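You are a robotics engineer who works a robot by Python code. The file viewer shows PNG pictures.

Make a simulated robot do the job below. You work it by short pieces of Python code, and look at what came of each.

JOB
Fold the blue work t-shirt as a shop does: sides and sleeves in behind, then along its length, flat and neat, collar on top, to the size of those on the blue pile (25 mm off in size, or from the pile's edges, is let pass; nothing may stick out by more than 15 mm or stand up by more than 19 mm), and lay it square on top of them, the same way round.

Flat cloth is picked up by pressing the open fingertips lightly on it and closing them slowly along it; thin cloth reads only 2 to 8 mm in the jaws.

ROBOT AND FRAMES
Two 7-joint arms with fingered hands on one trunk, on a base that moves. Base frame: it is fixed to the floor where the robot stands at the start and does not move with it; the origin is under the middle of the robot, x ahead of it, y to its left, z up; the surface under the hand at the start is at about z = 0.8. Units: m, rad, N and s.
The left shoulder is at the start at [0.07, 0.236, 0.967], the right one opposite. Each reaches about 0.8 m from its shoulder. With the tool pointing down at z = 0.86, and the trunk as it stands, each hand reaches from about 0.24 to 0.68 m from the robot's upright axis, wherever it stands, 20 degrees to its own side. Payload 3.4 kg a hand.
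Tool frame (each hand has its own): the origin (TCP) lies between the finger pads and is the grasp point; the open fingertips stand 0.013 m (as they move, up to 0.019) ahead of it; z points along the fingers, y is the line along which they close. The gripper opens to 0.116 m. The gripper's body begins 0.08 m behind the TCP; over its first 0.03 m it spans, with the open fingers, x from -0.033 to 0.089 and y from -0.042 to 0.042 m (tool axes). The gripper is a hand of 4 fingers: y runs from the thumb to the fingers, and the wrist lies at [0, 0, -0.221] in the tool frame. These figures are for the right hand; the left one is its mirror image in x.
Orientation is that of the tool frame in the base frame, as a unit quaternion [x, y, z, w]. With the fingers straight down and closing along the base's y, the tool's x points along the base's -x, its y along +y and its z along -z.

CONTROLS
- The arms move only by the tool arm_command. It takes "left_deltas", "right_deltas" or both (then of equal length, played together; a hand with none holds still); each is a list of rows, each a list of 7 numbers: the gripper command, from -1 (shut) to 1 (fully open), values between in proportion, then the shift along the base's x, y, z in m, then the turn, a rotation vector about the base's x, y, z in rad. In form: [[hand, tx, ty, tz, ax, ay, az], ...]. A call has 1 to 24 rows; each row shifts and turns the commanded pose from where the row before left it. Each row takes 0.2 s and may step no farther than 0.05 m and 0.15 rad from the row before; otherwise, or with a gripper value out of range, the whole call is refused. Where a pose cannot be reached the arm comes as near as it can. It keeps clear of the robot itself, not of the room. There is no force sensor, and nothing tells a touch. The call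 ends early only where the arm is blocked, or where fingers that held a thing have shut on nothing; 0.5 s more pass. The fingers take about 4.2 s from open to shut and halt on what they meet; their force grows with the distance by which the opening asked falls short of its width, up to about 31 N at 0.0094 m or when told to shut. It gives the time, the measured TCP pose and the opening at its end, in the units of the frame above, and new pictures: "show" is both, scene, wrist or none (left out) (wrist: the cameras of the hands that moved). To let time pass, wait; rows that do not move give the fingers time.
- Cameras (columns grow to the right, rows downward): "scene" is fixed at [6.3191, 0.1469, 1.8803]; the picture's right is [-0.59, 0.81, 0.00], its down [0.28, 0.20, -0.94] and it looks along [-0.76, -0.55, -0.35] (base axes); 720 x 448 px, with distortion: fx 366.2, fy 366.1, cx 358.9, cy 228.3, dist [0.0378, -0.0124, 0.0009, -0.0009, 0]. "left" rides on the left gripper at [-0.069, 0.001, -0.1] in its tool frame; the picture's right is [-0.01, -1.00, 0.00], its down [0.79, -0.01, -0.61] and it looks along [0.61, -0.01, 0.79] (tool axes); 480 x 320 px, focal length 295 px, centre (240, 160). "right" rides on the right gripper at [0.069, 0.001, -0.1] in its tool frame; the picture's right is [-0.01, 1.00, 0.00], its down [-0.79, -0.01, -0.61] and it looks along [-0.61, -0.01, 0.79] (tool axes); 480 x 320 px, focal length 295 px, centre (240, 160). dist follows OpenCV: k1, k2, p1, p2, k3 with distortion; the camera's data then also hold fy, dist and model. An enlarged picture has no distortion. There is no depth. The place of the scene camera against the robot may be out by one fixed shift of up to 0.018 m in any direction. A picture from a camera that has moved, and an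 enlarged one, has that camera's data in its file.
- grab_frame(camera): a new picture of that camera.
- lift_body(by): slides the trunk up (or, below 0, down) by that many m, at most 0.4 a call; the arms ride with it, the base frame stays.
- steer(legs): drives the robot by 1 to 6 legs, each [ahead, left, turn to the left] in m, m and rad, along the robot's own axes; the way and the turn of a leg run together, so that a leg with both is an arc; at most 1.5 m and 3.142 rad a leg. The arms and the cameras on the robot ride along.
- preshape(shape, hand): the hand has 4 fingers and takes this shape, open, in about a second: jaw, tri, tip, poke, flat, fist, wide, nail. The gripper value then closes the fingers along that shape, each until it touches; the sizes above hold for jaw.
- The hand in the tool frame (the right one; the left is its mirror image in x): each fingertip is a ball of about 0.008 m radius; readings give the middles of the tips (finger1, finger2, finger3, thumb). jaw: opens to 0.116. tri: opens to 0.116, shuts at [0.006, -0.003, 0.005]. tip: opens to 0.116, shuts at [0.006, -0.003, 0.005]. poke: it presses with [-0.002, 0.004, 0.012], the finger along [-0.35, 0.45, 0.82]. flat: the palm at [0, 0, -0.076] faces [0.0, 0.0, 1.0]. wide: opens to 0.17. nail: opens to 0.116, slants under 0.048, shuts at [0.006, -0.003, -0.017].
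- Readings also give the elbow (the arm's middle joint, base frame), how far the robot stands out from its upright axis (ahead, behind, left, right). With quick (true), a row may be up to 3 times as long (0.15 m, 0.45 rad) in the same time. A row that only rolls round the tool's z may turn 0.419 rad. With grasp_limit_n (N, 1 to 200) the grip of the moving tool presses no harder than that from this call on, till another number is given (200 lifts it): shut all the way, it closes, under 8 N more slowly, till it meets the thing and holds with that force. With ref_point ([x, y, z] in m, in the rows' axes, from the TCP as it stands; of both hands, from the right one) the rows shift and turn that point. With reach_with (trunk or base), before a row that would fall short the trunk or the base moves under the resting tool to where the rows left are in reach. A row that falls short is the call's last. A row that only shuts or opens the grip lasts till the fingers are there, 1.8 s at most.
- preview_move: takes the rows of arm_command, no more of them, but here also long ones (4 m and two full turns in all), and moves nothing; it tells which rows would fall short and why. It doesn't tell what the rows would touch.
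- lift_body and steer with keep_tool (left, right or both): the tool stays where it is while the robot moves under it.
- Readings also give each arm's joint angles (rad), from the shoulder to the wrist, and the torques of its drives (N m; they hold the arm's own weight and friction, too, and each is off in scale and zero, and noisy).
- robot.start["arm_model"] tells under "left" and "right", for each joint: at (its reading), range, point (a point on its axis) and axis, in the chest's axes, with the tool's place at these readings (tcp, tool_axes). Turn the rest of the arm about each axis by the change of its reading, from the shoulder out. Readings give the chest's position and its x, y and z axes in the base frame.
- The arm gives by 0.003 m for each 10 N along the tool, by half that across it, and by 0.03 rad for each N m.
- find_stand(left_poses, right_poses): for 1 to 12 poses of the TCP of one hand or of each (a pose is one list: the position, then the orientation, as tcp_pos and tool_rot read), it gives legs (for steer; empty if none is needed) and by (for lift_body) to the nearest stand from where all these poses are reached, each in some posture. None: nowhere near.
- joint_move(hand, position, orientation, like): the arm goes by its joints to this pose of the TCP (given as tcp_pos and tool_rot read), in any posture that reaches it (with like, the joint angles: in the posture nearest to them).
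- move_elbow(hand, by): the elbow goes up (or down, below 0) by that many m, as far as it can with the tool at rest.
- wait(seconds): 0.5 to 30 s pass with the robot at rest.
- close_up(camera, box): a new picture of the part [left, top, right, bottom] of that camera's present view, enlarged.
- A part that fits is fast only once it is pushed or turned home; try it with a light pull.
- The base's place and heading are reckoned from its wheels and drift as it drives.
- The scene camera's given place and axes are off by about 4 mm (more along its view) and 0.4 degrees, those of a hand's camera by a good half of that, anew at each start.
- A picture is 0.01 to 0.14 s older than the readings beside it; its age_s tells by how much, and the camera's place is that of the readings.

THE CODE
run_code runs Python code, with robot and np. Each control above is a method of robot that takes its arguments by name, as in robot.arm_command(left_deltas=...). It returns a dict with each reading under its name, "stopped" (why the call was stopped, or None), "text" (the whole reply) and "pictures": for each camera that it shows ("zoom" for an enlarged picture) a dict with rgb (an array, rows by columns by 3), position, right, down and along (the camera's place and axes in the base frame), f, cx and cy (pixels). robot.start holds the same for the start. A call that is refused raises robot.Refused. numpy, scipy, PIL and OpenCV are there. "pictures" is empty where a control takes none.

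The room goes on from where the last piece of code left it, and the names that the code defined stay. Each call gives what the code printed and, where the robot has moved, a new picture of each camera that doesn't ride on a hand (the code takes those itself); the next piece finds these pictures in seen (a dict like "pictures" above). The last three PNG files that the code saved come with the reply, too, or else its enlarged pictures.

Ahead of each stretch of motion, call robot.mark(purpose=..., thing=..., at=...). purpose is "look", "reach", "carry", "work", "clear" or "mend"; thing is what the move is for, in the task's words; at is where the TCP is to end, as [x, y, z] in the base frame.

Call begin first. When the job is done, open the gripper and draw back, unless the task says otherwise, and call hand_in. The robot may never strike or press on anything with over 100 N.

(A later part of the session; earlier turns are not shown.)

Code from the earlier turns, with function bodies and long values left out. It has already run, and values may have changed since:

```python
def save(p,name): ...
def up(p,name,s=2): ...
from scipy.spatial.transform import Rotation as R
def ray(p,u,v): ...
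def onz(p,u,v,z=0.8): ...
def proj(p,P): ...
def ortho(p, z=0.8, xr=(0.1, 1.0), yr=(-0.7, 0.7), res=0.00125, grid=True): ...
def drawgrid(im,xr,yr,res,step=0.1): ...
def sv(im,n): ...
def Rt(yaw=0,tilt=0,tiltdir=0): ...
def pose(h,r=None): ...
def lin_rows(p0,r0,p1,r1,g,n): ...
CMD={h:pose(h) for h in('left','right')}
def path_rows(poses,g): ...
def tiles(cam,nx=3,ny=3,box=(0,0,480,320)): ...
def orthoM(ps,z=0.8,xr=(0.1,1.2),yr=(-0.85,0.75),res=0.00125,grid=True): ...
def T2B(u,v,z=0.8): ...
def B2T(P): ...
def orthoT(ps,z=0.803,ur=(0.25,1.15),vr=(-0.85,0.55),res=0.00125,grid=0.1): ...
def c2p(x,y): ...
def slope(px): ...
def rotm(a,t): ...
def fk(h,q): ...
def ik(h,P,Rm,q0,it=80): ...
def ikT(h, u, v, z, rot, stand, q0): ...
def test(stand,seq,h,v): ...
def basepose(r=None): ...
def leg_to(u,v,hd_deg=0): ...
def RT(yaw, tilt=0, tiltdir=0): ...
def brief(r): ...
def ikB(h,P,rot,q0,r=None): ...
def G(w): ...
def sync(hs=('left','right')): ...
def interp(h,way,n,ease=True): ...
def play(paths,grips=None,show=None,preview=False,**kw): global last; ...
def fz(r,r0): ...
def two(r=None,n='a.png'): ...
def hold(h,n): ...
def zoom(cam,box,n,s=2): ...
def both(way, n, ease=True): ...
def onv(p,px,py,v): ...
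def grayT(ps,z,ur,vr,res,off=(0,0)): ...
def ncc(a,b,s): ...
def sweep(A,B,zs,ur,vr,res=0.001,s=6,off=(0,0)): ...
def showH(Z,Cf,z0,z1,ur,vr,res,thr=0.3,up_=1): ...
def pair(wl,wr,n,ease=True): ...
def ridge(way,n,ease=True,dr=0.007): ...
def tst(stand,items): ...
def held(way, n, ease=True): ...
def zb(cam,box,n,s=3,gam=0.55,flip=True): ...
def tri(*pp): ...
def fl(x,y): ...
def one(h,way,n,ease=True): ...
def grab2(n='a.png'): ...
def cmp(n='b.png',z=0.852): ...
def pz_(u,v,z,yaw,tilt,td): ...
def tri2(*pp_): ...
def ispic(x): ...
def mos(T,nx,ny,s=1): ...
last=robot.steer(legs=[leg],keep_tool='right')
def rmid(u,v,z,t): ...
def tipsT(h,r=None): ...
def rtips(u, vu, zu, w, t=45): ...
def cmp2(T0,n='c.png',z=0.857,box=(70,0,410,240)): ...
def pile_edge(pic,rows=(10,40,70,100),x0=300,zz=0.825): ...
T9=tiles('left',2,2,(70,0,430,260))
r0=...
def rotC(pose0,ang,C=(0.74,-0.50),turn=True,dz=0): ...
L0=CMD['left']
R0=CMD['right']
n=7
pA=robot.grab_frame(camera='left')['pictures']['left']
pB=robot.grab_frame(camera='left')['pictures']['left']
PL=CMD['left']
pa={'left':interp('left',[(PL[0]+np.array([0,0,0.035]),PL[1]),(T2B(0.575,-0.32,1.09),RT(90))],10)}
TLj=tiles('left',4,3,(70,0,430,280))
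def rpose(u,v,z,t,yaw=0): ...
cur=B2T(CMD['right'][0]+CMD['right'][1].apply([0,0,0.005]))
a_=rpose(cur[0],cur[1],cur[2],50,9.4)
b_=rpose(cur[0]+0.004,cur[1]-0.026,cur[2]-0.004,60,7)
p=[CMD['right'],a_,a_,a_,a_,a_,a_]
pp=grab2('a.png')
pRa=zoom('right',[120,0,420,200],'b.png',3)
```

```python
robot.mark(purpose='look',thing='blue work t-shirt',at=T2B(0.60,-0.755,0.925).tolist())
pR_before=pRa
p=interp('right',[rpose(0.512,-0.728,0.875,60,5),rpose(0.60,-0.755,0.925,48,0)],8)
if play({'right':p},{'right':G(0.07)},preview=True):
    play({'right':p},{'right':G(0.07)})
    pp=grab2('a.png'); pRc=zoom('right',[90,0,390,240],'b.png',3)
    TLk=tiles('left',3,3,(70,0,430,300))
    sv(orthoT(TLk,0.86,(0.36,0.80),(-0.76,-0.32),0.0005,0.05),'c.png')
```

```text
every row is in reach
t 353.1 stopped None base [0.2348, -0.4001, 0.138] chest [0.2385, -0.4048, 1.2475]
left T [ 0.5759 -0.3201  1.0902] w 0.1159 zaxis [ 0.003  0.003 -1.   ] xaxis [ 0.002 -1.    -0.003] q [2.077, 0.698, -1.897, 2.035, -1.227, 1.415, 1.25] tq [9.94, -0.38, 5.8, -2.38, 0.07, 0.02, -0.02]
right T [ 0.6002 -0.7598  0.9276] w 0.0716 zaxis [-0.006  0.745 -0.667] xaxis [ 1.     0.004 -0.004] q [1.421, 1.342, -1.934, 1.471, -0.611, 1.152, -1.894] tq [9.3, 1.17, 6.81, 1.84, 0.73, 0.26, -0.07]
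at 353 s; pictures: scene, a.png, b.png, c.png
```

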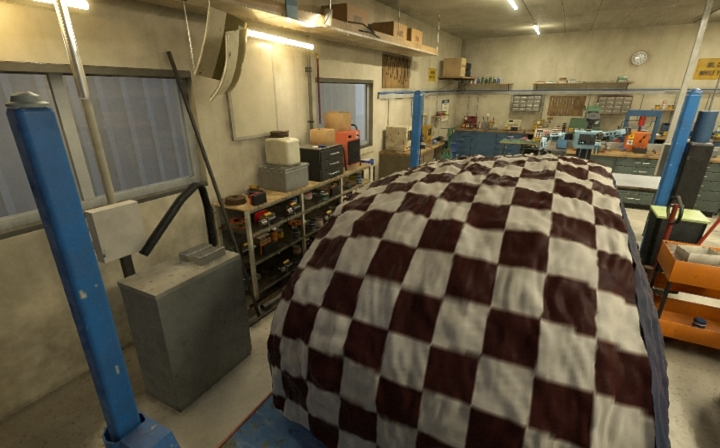

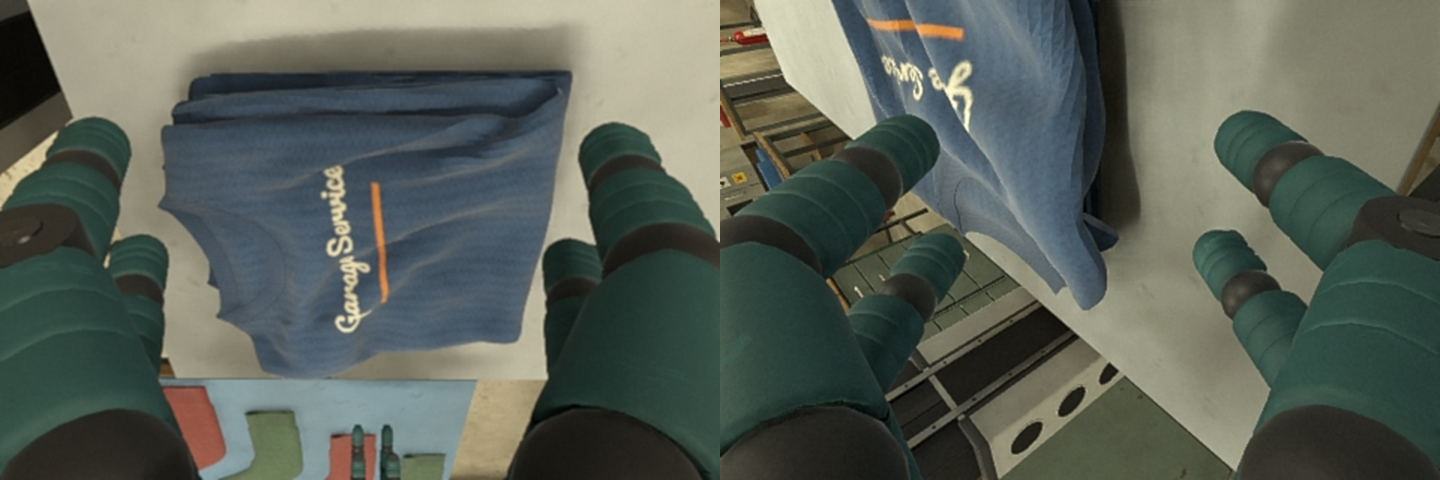

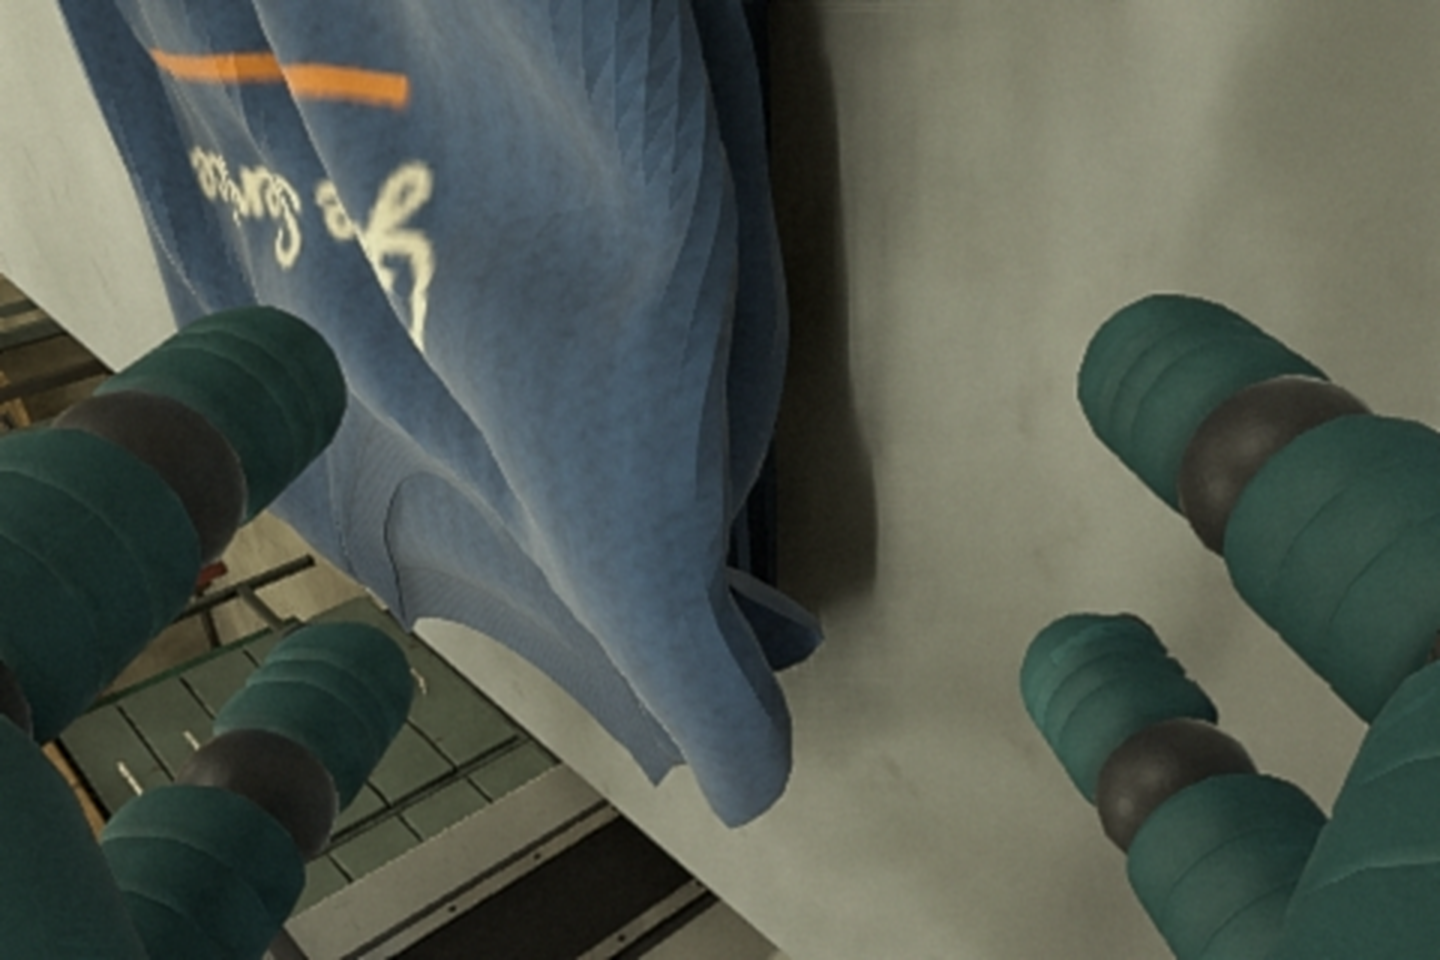

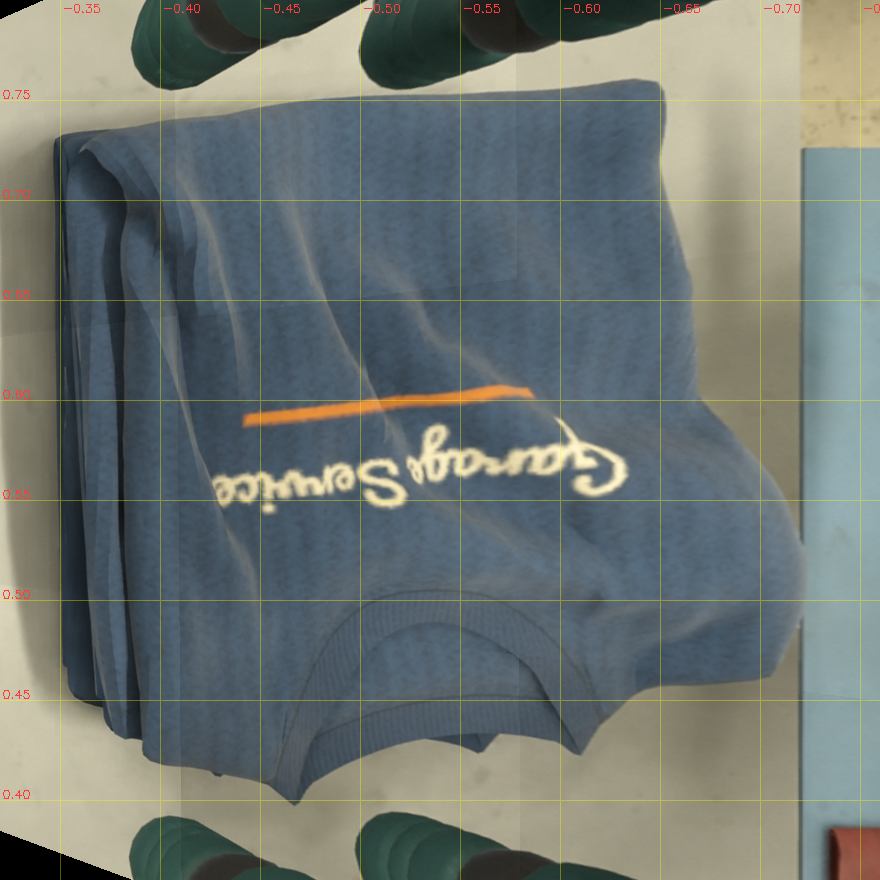

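```python
print('Hcorner',tri2((pR_before,890/3,645/3),(pRc,822/3,640/3)))
print('Hcorner2',tri2((pR_before,765/3,708/3),(pRc,778/3,670/3)))
print('Hdent',tri2((pR_before,672/3,418/3),(pRc,728/3,568/3)))
def fromortho(T,u,v,z):
    P=T2B(u,v,z)
    for t in T:
        uv,w=proj(t,P[None,None,:]); x,y=uv[0,0]
        if w[0,0]>0 and 2<x<478 and 2<y<318: return (t,x,y)
print('corner',tri2(fromortho(TLk,0.462,-0.705,0.86),(pRc,735/3,826/3)))
print('collar tip',tri2(fromortho(TLk,0.423,-0.61,0.86),(pRc,657/3,785/3)))
print('bar end',tri2(fromortho(TLk,0.604,-0.586,0.86),(pRc,407/3,92/3)))
# right silhouette of the upper fold: cross the two views at equal u
oL=B2T(TLk[0]['position']); oR=B2T(pRc['position'])
sil=[(790,740),(770,680),(735,600),(728,450),(737,250),(712,80)]
for x,y in sil: print((x,y),[B2T(onz(pRc,x/3,y/3,z)).round(3)[:2] for z in(0.85,0.865,0.88)])
for x,y in [(770,450),(788,330),(775,180),(748,20)]: print('H',(x,y),[B2T(onz(pRc,x/3,y/3,z)).round(3)[:2] for z in(0.838,0.85)])
print('pile',[B2T(onz(pRc,x/3,y/3,0.803)).round(3)[:2] for x,y in((777,560),(769,40))])
print(oL,oR)
```

```text
Hcorner (array([ 0.4651, -0.6539,  0.7943]), [0.0003, 0.0002])
Hcorner2 (array([ 0.5275, -0.711 ,  0.8682]), [0.0008, 0.0009])
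Hdent (array([ 0.533 , -0.6839,  0.858 ]), [0.0009, 0.001])
corner (array([ 0.4664, -0.6939,  0.8655]), [0.0029, 0.0028])
collar tip (array([ 0.416 , -0.63  ,  0.8391]), [0.0026, 0.0027])
bar end (array([ 0.6069, -0.5845,  0.8606]), [0.0031, 0.0031])
(790, 740) [array([ 0.49 , -0.697]), array([ 0.509, -0.711]), array([ 0.528, -0.726])]
(770, 680) [array([ 0.503, -0.69 ]), array([ 0.521, -0.705]), array([ 0.538, -0.72 ])]
(735, 600) [array([ 0.519, -0.678]), array([ 0.535, -0.695]), array([ 0.551, -0.711])]
(728, 450) [array([ 0.555, -0.676]), array([ 0.567, -0.693]), array([ 0.58 , -0.709])]
(737, 250) [array([ 0.597, -0.679]), array([ 0.605, -0.695]), array([ 0.613, -0.712])]
(712, 80) [array([ 0.624, -0.673]), array([ 0.629, -0.69 ]), array([ 0.634, -0.707])]
H (770, 450) [array([ 0.551, -0.676]), array([ 0.56 , -0.688])]
H (788, 330) [array([ 0.579, -0.68 ]), array([ 0.586, -0.692])]
H (775, 180) [array([ 0.606, -0.676]), array([ 0.611, -0.688])]
H (748, 20) [array([ 0.632, -0.669]), array([ 0.635, -0.681])]
pile [array([ 0.492, -0.644]), array([ 0.62 , -0.638])]
[ 0.57358195 -0.25076763  1.1908    ] [ 0.67097706 -0.83531115  0.9934    ]
at 353 s; pictures: none, as the robot has not moved
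```

```python
robot.mark(purpose='mend',thing='blue work t-shirt',at=T2B(0.502,-0.68,0.866).tolist())
pr=interp('right',[rpose(0.503,-0.728,0.878,55,4),rpose(0.502,-0.682,0.866,55,4)],11)
pl=interp('left',[(T2B(0.50,-0.34,1.07),RT(90))],11)
pa={'right':pr,'left':pl}
if play(pa,{'right':G(0.036)},preview=True):
    play(pa,{'right':G(0.036)})
    print(tipsT('right'))
    TLl=tiles('left',4,3,(100,0,460,280))
    ur=(0.39,0.72); vr=(-0.72,-0.33)
    zs=np.arange(0.825,0.90,0.001)
    Z,Cf=sweep(TLj,TLl,zs,ur,vr,0.001,5,(0.0,0.0))
    sv(showH(Z,Cf,0.835,0.89,ur,vr,0.001,0.3,2),'a.png')
    pp=grab2('b.png'); pRa=zoom('right',[120,0,420,200],'c.png',2)
```

```text
every row is in reach
t 355.9 stopped None base [0.2348, -0.4001, 0.138] chest [0.238, -0.4049, 1.2478]
left T [ 0.5006 -0.3398  1.0707] w 0.1159 zaxis [ 0.003  0.003 -1.   ] xaxis [ 0.002 -1.    -0.003] q [2.105, 0.688, -1.899, 2.293, -1.248, 1.328, 1.503] tq [8.34, -0.16, 5.36, -2.27, 0.04, -0.05, -0.01]
right T [ 0.5024 -0.6866  0.8682] w 0.0364 zaxis [-0.059  0.82  -0.57 ] xaxis [ 0.998  0.07  -0.003] q [1.267, 1.398, -2.073, 1.737, -0.49, 0.904, -2.138] tq [6.99, 1.75, 5.03, 3.58, 0.79, 0.49, -0.18]
[[ 0.5223 -0.6958  0.8438]
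 [ 0.4844 -0.6993  0.8446]
 [ 0.4826 -0.669   0.8865]
 [ 0.5188 -0.6672  0.8873]]
at 356 s; pictures: scene, a.png, b.png, c.png
```

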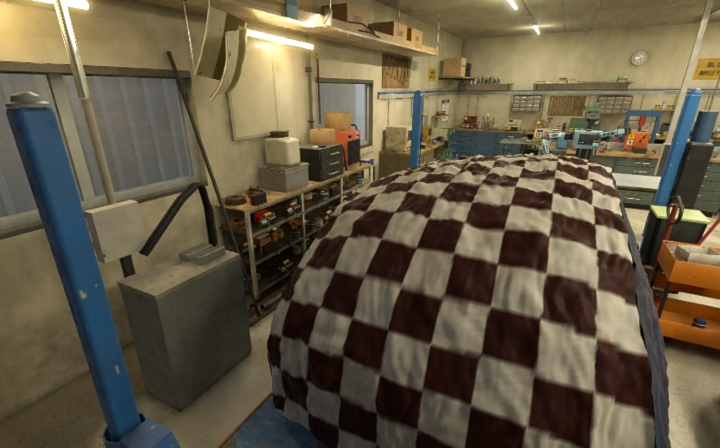

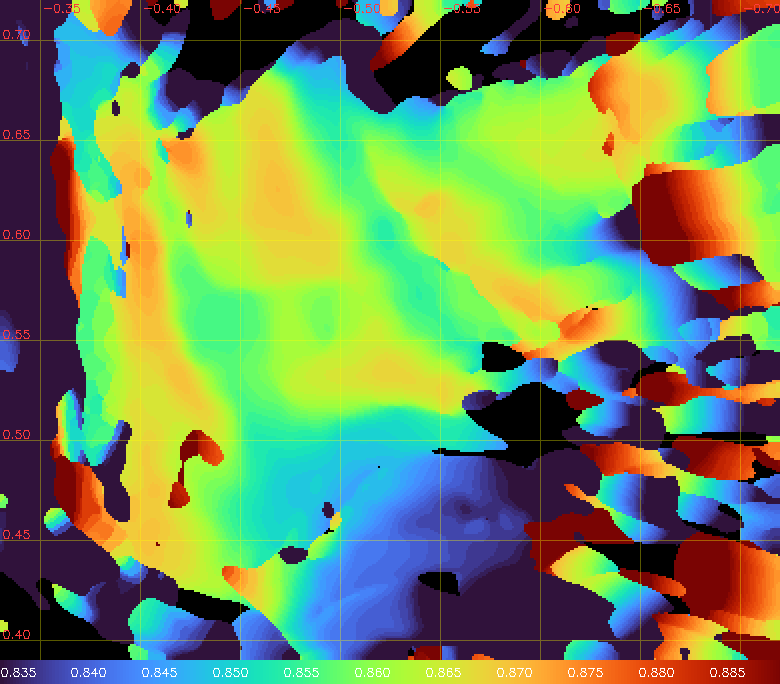

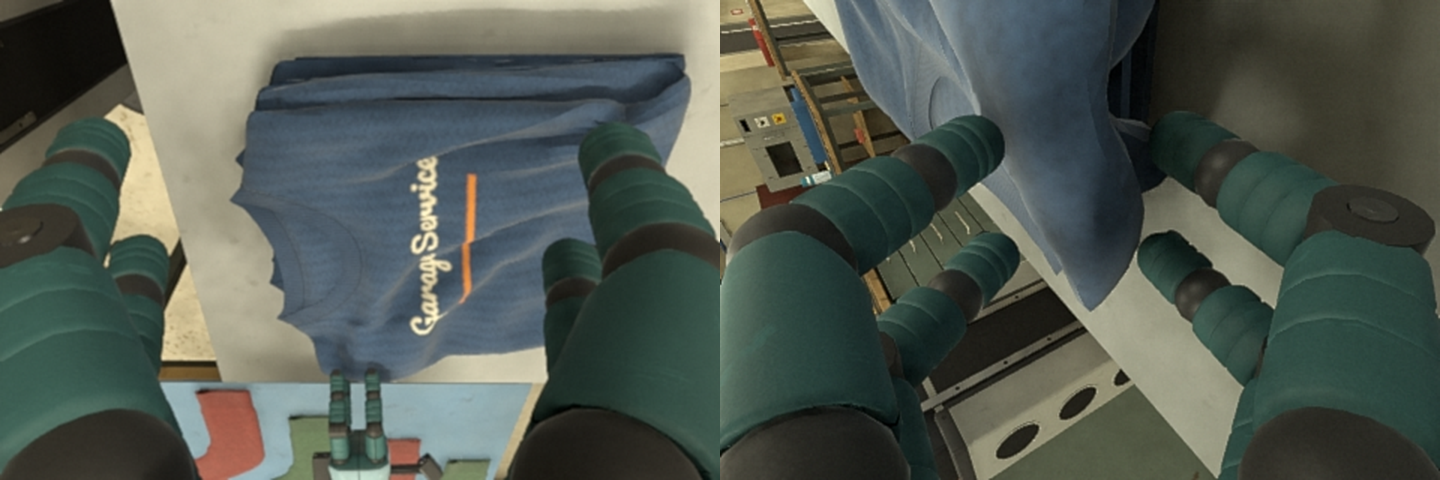

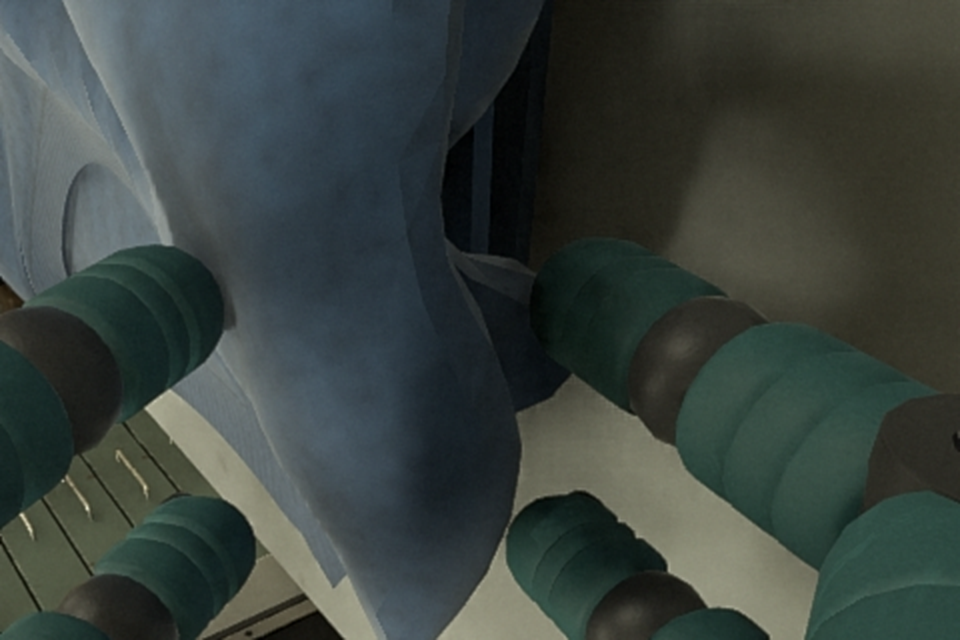

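```python
n=14
pr=interp('right',[rpose(0.502,-0.683,0.872,55,4)],6,ease=False); pr+=[pr[-1]]*(n-6)
gr=[G(w) for w in(0.031,0.026,0.021,0.016,0.011,0.006)]+[-1]*(n-6)
ok={}
for yaw in(0,180):
    pl=interp('left',[(T2B(0.545,-0.447,0.93),RT(yaw+4))],n)
    print(yaw); ok[yaw]=play({'left':pl,'right':pr},{'left':G(0.08),'right':gr},preview=True)
print(ok, last['left_joint angles'], [j['range'] for j in robot.start['arm_model']['left']['joints']] if 'joints' in robot.start['arm_model']['left'] else robot.start['arm_model']['left'].keys())
```

```text
0
every row is in reach
180
every row is in reach
{0: True, 180: True} [2.105, 0.688, -1.899, 2.293, -1.248, 1.328, 1.503] dict_keys(['at', 'range', 'point', 'axis', 'slides', 'tcp', 'tool_axes'])
at 356 s; pictures: scene
```

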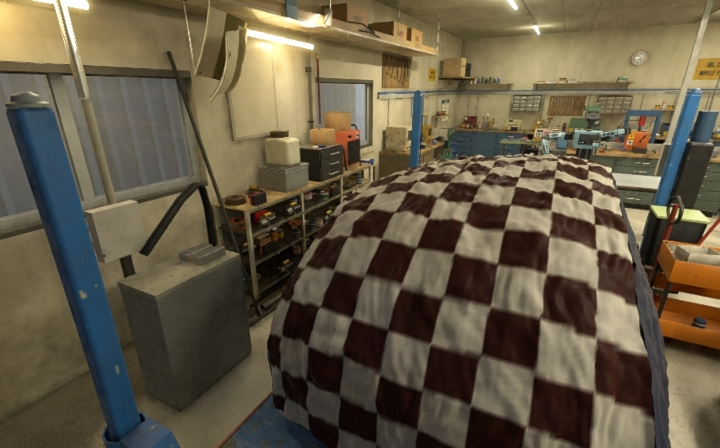

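```python
def lpose(u,vL,zL,vR,zR,yaw=0):
    t=np.degrees(np.arctan2(zL-zR,vL-vR)); q=RT(yaw,t,90+yaw)
    return (T2B(u,(vL+vR)/2,(zL+zR)/2)-q.apply([0,0,0.005]),q), float(np.hypot(vL-vR,zL-zR)-0.016)
Pa,w=lpose(0.541,-0.406,0.905,-0.490,0.908); print(w)
Pb,_=lpose(0.541,-0.406,0.875,-0.490,0.878)
pl=interp('left',[Pa,Pb],n+3); pr+=[pr[-1]]*3; gr+=[-1]*3
play({'left':pl,'right':pr},{'left':G(w),'right':gr}); r0=last
print(tipsT('left'),tipsT('right'))
Pc,_=lpose(0.541,-0.406,0.857,-0.490,0.8605)
play({'left':interp('left',[Pc],5)})
print(tipsT('left'),fz(last,r0)); print(last['left_fingertips'],r0['left_fingertips'])
pp=grab2('b.png'); pRa=zoom('right',[120,0,420,200],'c.png',2)
```

```text
0.06805355435673137
t 359.8 stopped None base [0.2348, -0.4001, 0.138] chest [0.2383, -0.4055, 1.2473]
left T [ 0.5407 -0.4478  0.8818] w 0.0688 zaxis [-0.007 -0.038 -0.999] xaxis [-1.    -0.     0.007] q [1.607, 0.201, -2.054, 1.796, -1.644, 1.058, 0.033] tq [10.6, 0.68, 5.89, -0.24, 0.03, -0.05, 0.0]
right T [ 0.5024 -0.6882  0.8741] w 0.0173 zaxis [-0.059  0.82  -0.57 ] xaxis [ 0.998  0.07  -0.003] q [1.279, 1.417, -2.068, 1.756, -0.51, 0.915, -2.114] tq [6.24, 1.82, 5.35, 2.99, 0.74, 0.55, -0.15]
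[[ 0.5601 -0.4057  0.8753]
 [ 0.5215 -0.4062  0.8757]
 [ 0.5221 -0.4889  0.8783]
 [ 0.5599 -0.4904  0.8787]] [[ 0.5218 -0.6898  0.87  ]
 [ 0.4838 -0.6939  0.866 ]
 [ 0.4831 -0.6849  0.8797]
 [ 0.5213 -0.6787  0.8815]]
t 361.5 stopped None base [0.2348, -0.4001, 0.138] chest [0.2382, -0.4056, 1.2473]
left T [ 0.5413 -0.4482  0.8648] w 0.0688 zaxis [-0.003 -0.042 -0.999] xaxis [-1.    -0.001  0.003] q [1.573, 0.188, -2.077, 1.766, -1.677, 1.031, 0.035] tq [10.22, 0.4, 5.14, 0.03, 0.11, -0.13, 0.02]
right T [ 0.5024 -0.6883  0.874 ] w 0.0173 zaxis [-0.059  0.82  -0.57 ] xaxis [ 0.998  0.07  -0.003] q [1.279, 1.417, -2.068, 1.754, -0.51, 0.915, -2.114] tq [6.49, 1.5, 5.6, 3.18, 0.73, 0.53, -0.14]
[[ 0.5607 -0.4061  0.8582]
 [ 0.5221 -0.4066  0.8584]
 [ 0.5227 -0.4893  0.8614]
 [ 0.5605 -0.4908  0.8619]] {'left': 1.9, 'right': -1.0}
[[-0.0194, 0.0423, 0.0048], [0.0192, 0.0418, 0.0047], [0.0186, -0.0409, 0.0052], [-0.0192, -0.0425, 0.0046]] [[-0.0194, 0.0423, 0.0048], [0.0192, 0.0418, 0.0047], [0.0186, -0.0409, 0.0052], [-0.0192, -0.0425, 0.0046]]
at 362 s; pictures: scene, b.png, c.png
```

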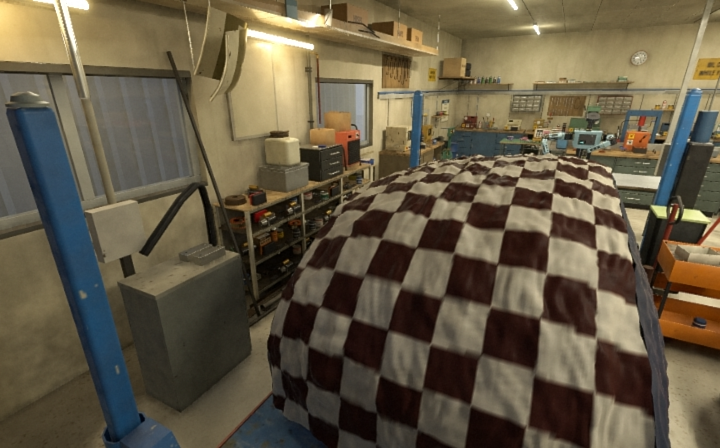

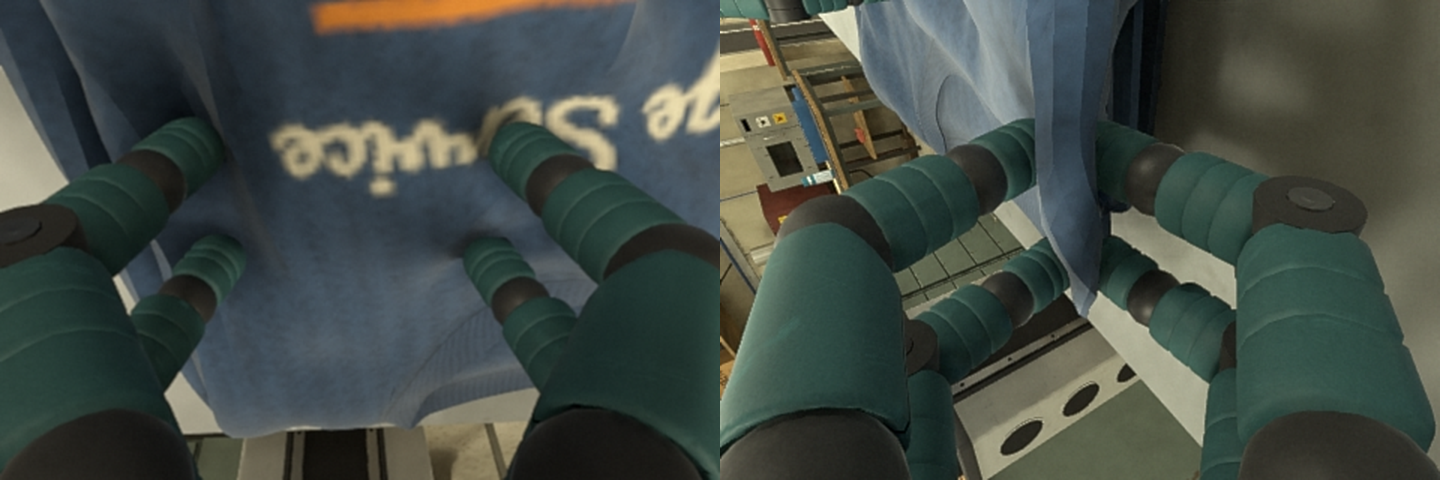

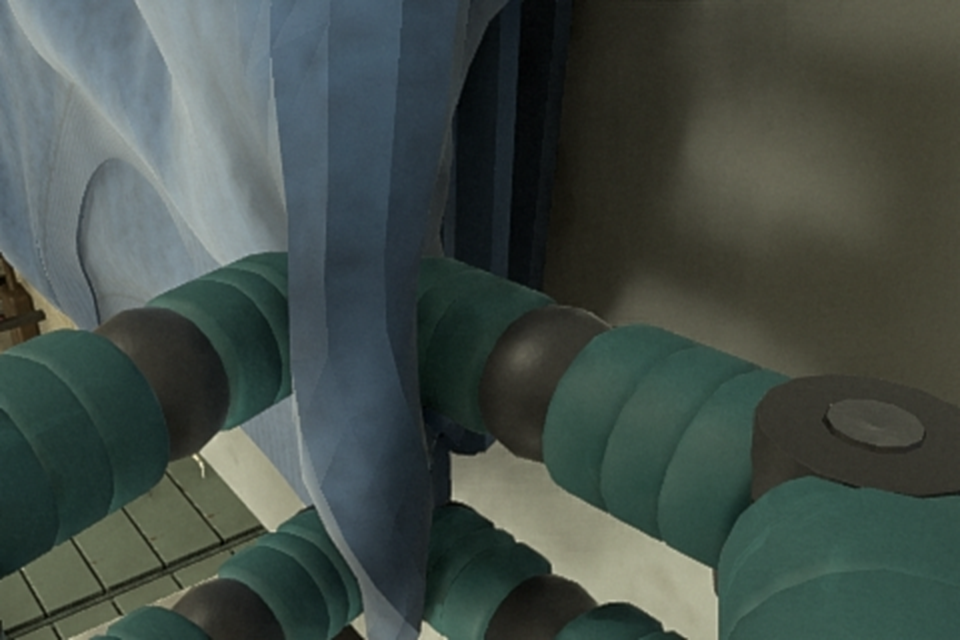

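```python
pA=robot.grab_frame(camera='left')['pictures']['left']
n=9; Ls=[];ws=[]
P_,w=lpose(0.541,-0.406,0.8555,-0.490,0.859); Ls=[P_,P_]; ws=[w,w]
Rs=[rpose(0.502,-0.683,0.866,55,4),rpose(0.502,-0.683,0.861,55,4)]
for k in range(1,n+1):
    P_,w=lpose(0.541,-0.406,0.8555,-0.490+0.027*k/n,0.859); Ls.append(P_); ws.append(w)
    Rs.append(rpose(0.502-0.005*k/n,-0.683+0.023*k/n,0.860,55,4))
play({'left':[CMD['left']]+Ls,'right':[CMD['right']]+Rs},{'left':[G(w) for w in ws]})
print(tipsT('left'),tipsT('right'),fz(last,r0))
pB=robot.grab_frame(camera='left')['pictures']['left']
sv(np.hstack([orthoT([x],0.857,(0.40,0.60),(-0.56,-0.34),0.0004,0.02) for x in(pA,pB)]),'a.png')
pp=grab2('b.png')
```

```text
t 364.5 stopped None base [0.2348, -0.4001, 0.138] chest [0.2382, -0.4056, 1.2488]
left T [ 0.5411 -0.4344  0.863 ] w 0.0184 zaxis [-0.002 -0.064 -0.998] xaxis [-1.    -0.     0.002] q [1.583, 0.243, -2.103, 1.812, -1.696, 0.99, 0.03] tq [10.11, 0.61, 5.3, -0.29, 0.16, 0.16, -0.02]
right T [ 0.4972 -0.6645  0.8626] w 0.0173 zaxis [-0.059  0.82  -0.57 ] xaxis [ 0.998  0.07  -0.003] q [1.237, 1.372, -2.068, 1.785, -0.499, 0.827, -2.121] tq [6.3, 1.76, 5.03, 3.31, 0.61, 0.47, -0.11]
[[ 0.5598 -0.4279  0.8625]
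 [ 0.522  -0.4255  0.8617]
 [ 0.5226 -0.445   0.8619]
 [ 0.5601 -0.4474  0.8614]] [[ 0.5165 -0.666   0.8585]
 [ 0.4786 -0.6701  0.8545]
 [ 0.4779 -0.6611  0.8682]
 [ 0.5161 -0.6549  0.87  ]] {'left': 1.8, 'right': 0.0}
at 365 s; pictures: scene, a.png, b.png
```

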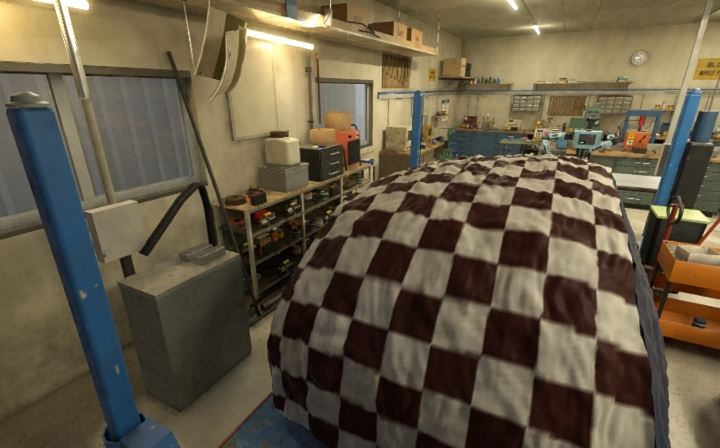

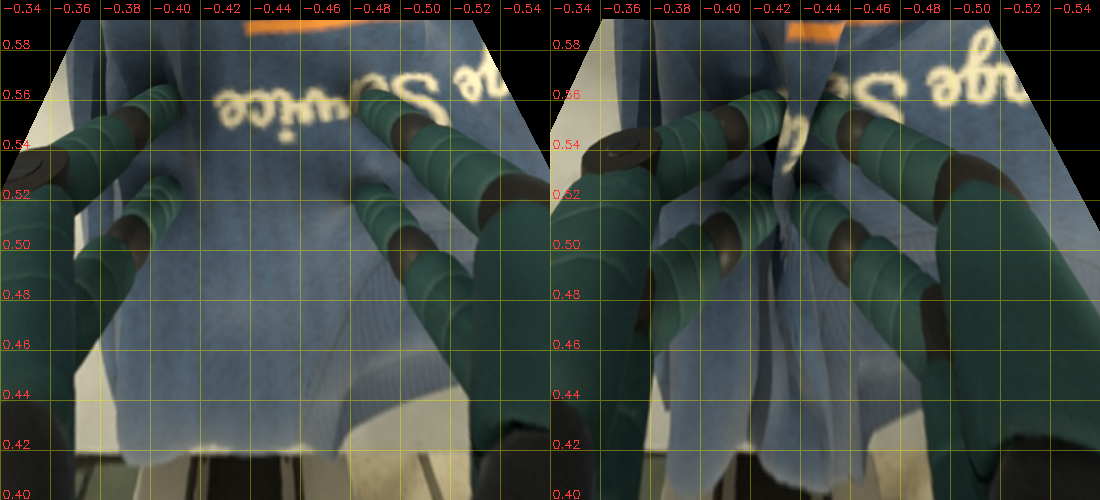

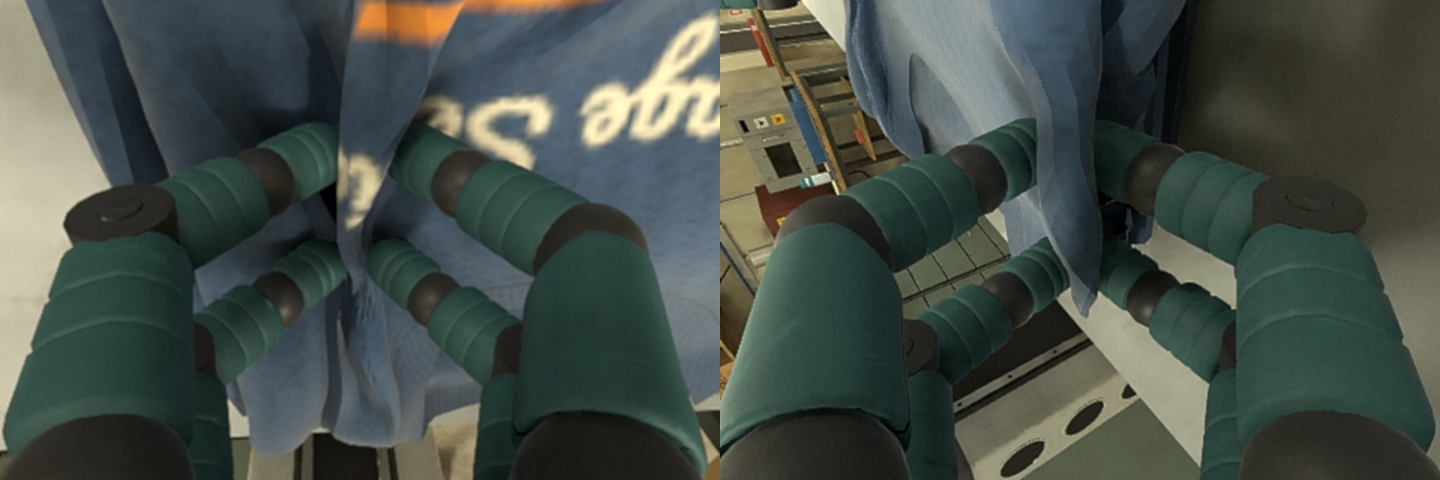

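```python
print(last['text'][:700])
L1=CMD['left']; n=8
def shiftT(P,du=0,dv=0,dz=0): return (P[0]+T2B(du,dv,0)+np.array([0,0,dz]),P[1])
Ls=[shiftT(L1,0,-0.002,0.005),shiftT(L1,0,-0.003,0.009)]+[shiftT(L1,0,-0.003+0.024*k/n,0.009) for k in range(1,n+1)]
Rs=[CMD['right']]*2+[rpose(0.497-0.005*k/n,-0.660+0.025*k/n,0.860,55-10*k/n,4) for k in range(1,n+1)]
play({'left':[L1]+Ls,'right':[CMD['right']]+Rs},{'left':-1})
print(tipsT('left'),tipsT('right'))
pC=robot.grab_frame(camera='left')['pictures']['left']
sv(np.hstack([orthoT([x],0.857,(0.40,0.60),(-0.56,-0.32),0.0004,0.02) for x in(pB,pC)]),'a.png')
pp=grab2('b.png'); zoom('left',[120,60,360,320],'c.png',2)
```

```text
time_s: 364.5
left_tcp_pos: [0.5963, -0.3549, 0.863]
left_tool_rot: [-0.07, 0.997, -0.032, 0.001]
left_width: 0.0184
left_shape: jaw
left_fingertips: [[-0.0187, 0.0065, 0.0], [0.0191, 0.009, 0.0008], [0.0185, -0.0105, 0.0018], [-0.019, -0.0128, 0.0024]]
left_joint angles: [1.583, 0.243, -2.103, 1.812, -1.696, 0.99, 0.03]
left_joint torques: [10.11, 0.61, 5.3, -0.29, 0.16, 0.16, -0.02]
left_elbow: [0.535, -0.082, 1.238]
right_tcp_pos: [0.5848, -0.5888, 0.8626]
right_tool_rot: [0.881, 0.092, -0.05, -0.461]
right_width: 0.0173
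right_shape: jaw
right_fingertips: [[0.0192, 0.005, -0.0001], [-0.0189, 0.0092, 0.0011], [-0.019, -0.0072, 0.0007], [0.0195, -0.0108, 0.0025]]
right_joint angles: [1.237,
t 367.7 stopped None base [0.2348, -0.4001, 0.138] chest [0.2382, -0.4052, 1.2488]
left T [ 0.5415 -0.413   0.872 ] w 0.0119 zaxis [-0.002 -0.064 -0.998] xaxis [-1.    -0.     0.002] q [1.614, 0.321, -2.11, 1.881, -1.702, 0.993, 0.012] tq [10.94, 0.58, 5.42, -0.55, 0.06, 0.12, -0.03]
right T [ 0.4925 -0.6394  0.8629] w 0.0173 zaxis [-0.049  0.706 -0.706] xaxis [ 0.998  0.066 -0.004] q [1.351, 1.388, -2.124, 1.986, -0.883, 0.658, -1.71] tq [6.84, 0.55, 5.03, 4.41, 0.42, 0.13, -0.11]
[[ 0.5611 -0.407   0.8708]
 [ 0.5226 -0.405   0.87  ]
 [ 0.5215 -0.4232  0.8696]
 [ 0.5607 -0.423   0.8702]] [[ 0.5119 -0.6417  0.8594]
 [ 0.474  -0.6463  0.8557]
 [ 0.4732 -0.635   0.8676]
 [ 0.5114 -0.6287  0.8687]]
at 368 s; pictures: scene, a.png, b.png, c.png
```

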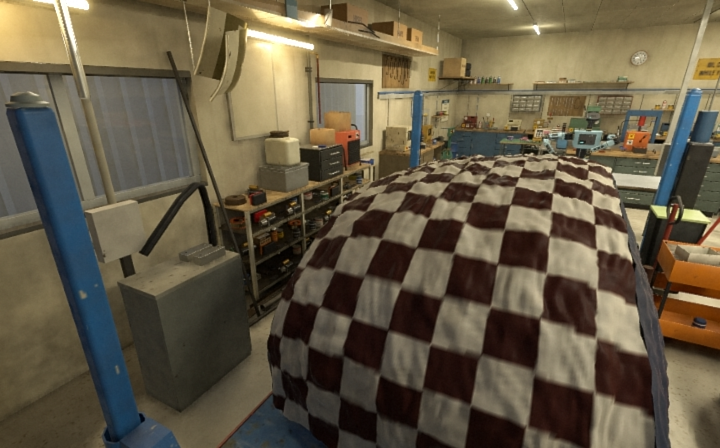

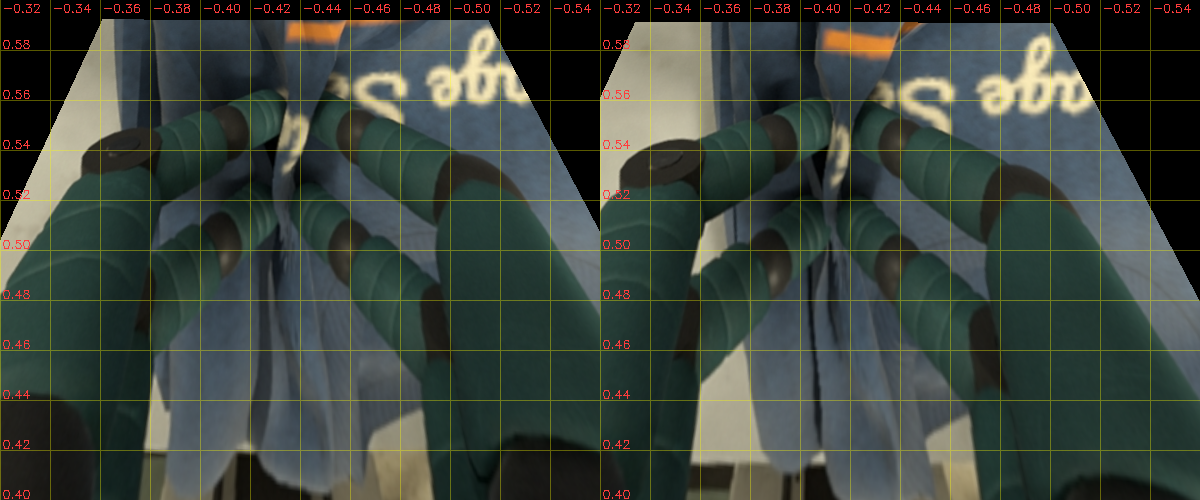

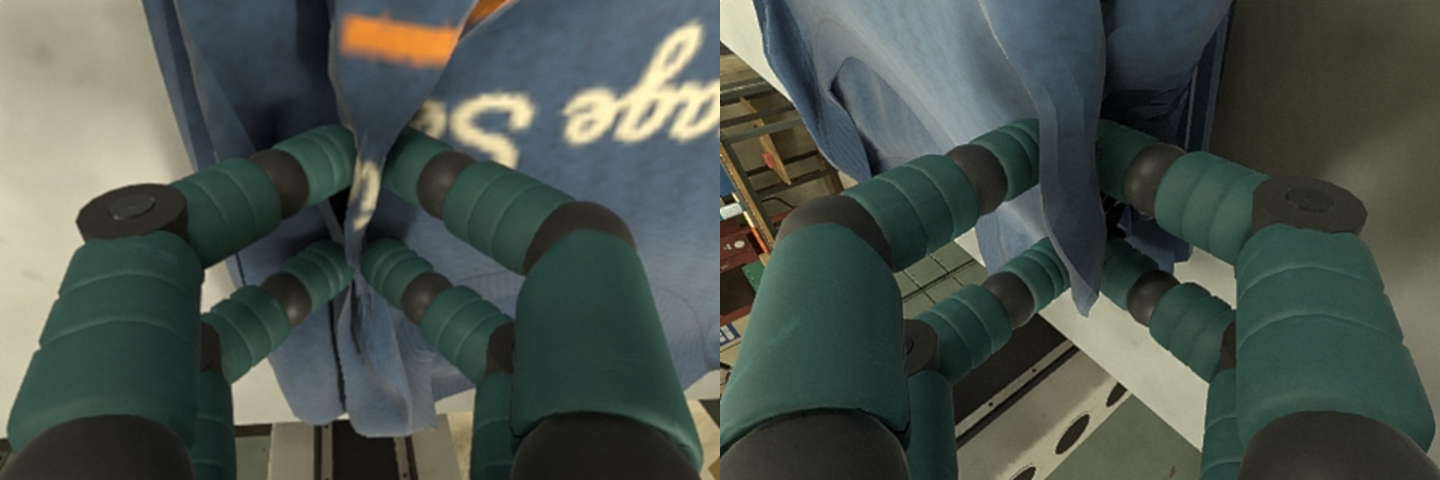

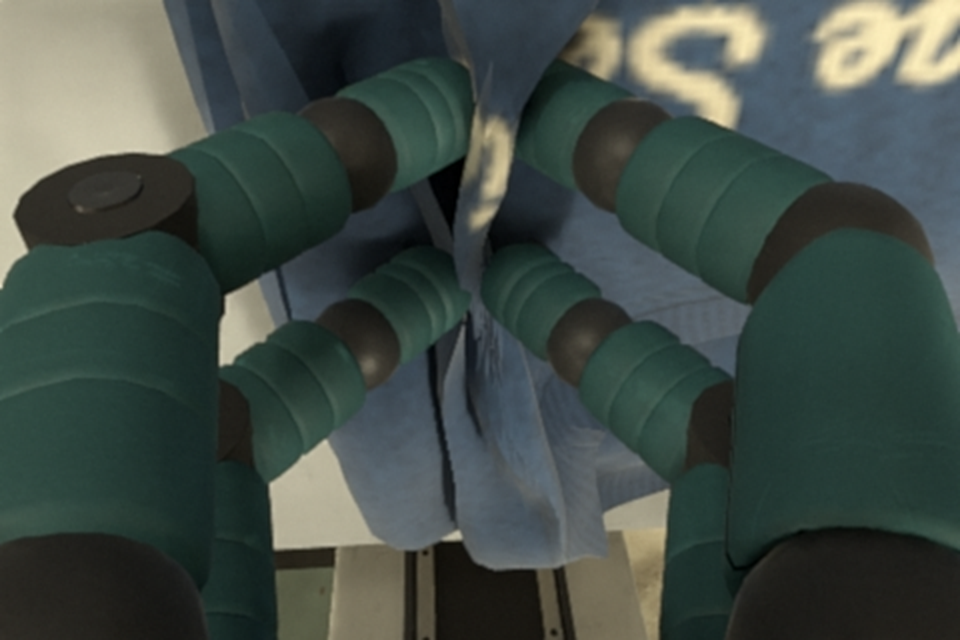

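```python
P0,_=lpose(0.541,-0.407,0.8590,-0.424,0.8600)
Ls=[shiftT(CMD['left'],0,0,-0.004),P0,P0,P0,P0]
for k in range(1,8):
    P_,w=lpose(0.541,-0.407+0.034*k/7,0.8595,-0.424,0.8605+0.003*k/7); Ls.append(P_)
Ls+=[Ls[-1]]
gl=[-1]+[G(0.036)]*(len(Ls)-1)
Rs=[rpose(0.492,-0.635,0.860-0.005*min(k,3)/3,45,4) for k in range(1,len(Ls)+1)]
play({'left':[CMD['left']]+Ls,'right':[CMD['right']]+Rs},{'left':gl})
print(tipsT('left'),tipsT('right'),fz(last,r0))
pD=robot.grab_frame(camera='left')['pictures']['left']
sv(np.hstack([orthoT([x],0.857,(0.40,0.60),(-0.54,-0.32),0.0004,0.02) for x in(pC,pD)]),'a.png')
pp=grab2('b.png')
```

```text
t 370.8 stopped None base [0.2348, -0.4001, 0.138] chest [0.238, -0.4052, 1.2488]
left T [ 0.5417 -0.3985  0.8674] w 0.0367 zaxis [-0.004 -0.082 -0.997] xaxis [-1.    -0.     0.004] q [1.613, 0.379, -2.129, 1.913, -1.728, 0.963, -0.005] tq [10.7, 0.64, 5.29, 0.01, 0.08, 0.1, -0.04]
right T [ 0.4921 -0.6395  0.8584] w 0.0173 zaxis [-0.049  0.706 -0.706] xaxis [ 0.998  0.066 -0.004] q [1.335, 1.377, -2.122, 1.972, -0.871, 0.649, -1.73] tq [6.14, 1.12, 4.84, 3.95, 0.37, 0.13, -0.1]
[[ 0.5611 -0.3733  0.8617]
 [ 0.5231 -0.373   0.8615]
 [ 0.5222 -0.425   0.8645]
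 [ 0.561  -0.4255  0.8643]] [[ 0.5115 -0.6418  0.8549]
 [ 0.4736 -0.6465  0.8512]
 [ 0.4728 -0.6352  0.8631]
 [ 0.5109 -0.6288  0.8642]] {'left': 0.8, 'right': -0.2}
at 371 s; pictures: scene, a.png, b.png
```

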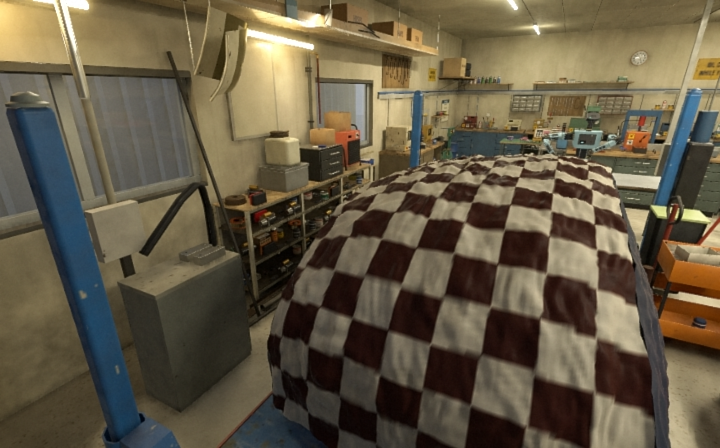

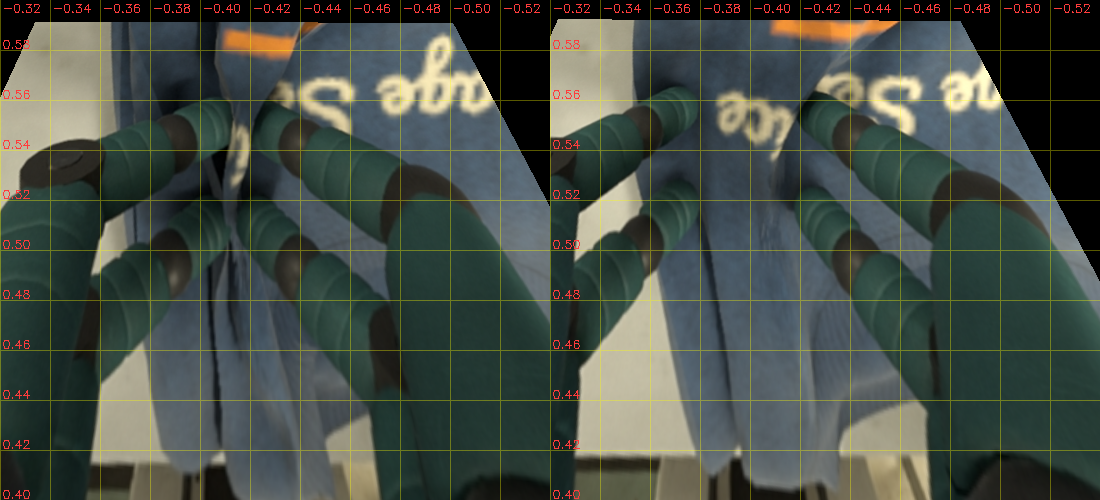

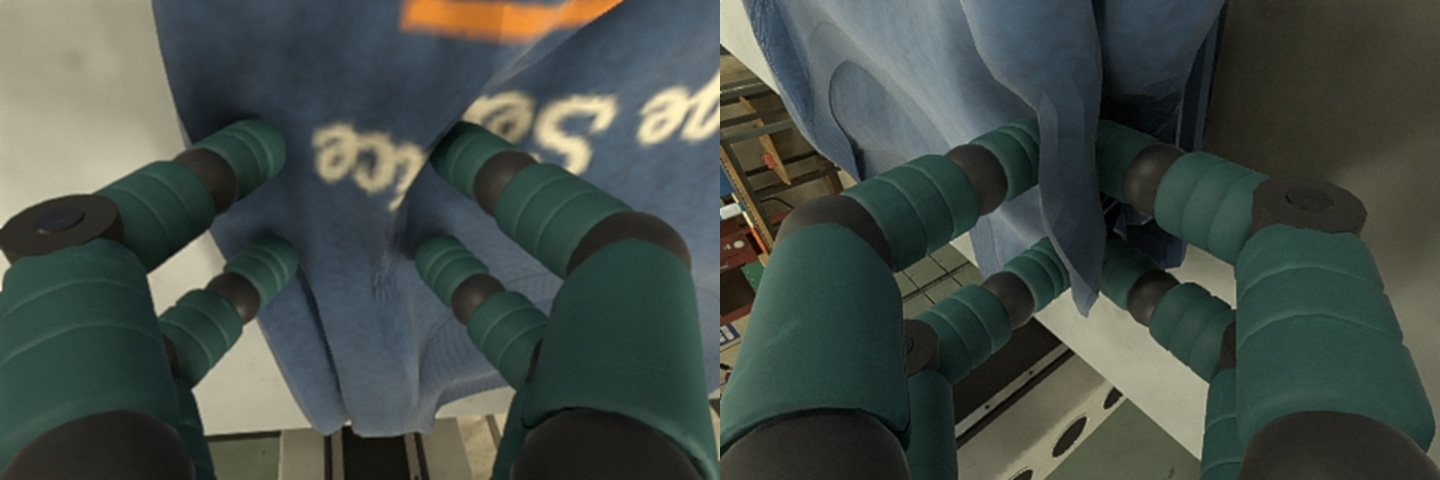

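```python
robot.mark(purpose='look',thing='blue work t-shirt',at=T2B(0.60,-0.33,1.09).tolist())
pa={'left':interp('left',[shiftT(CMD['left'],0,0,0.035),(T2B(0.60,-0.33,1.09),RT(90))],16)}
play(pa,{'left':[G(0.036)]*2+[1]*14})
TLm=tiles('left',4,3,(70,0,430,280))
sv(np.hstack([orthoT(t,0.86,(0.36,0.80),(-0.72,-0.32),0.0006,0.05) for t in(TLk,TLm)]),'a.png')
pp=grab2('b.png')
```

```text
t 375.0 stopped None base [0.2348, -0.4001, 0.138] chest [0.238, -0.4048, 1.247]
left T [ 0.6006 -0.3302  1.0909] w 0.1159 zaxis [ 0.003 -0.    -1.   ] xaxis [-0.002 -1.     0.   ] q [2.079, 0.621, -1.927, 1.911, -1.199, 1.398, 1.183] tq [10.99, -0.42, 6.18, -3.0, 0.1, 0.04, 0.0]
right T [ 0.4921 -0.6393  0.8584] w 0.0173 zaxis [-0.049  0.706 -0.706] xaxis [ 0.998  0.066 -0.004] q [1.34, 1.381, -2.122, 1.977, -0.876, 0.654, -1.723] tq [6.29, 0.85, 4.83, 4.1, 0.41, 0.15, -0.13]
at 375 s; pictures: scene, a.png, b.png
```

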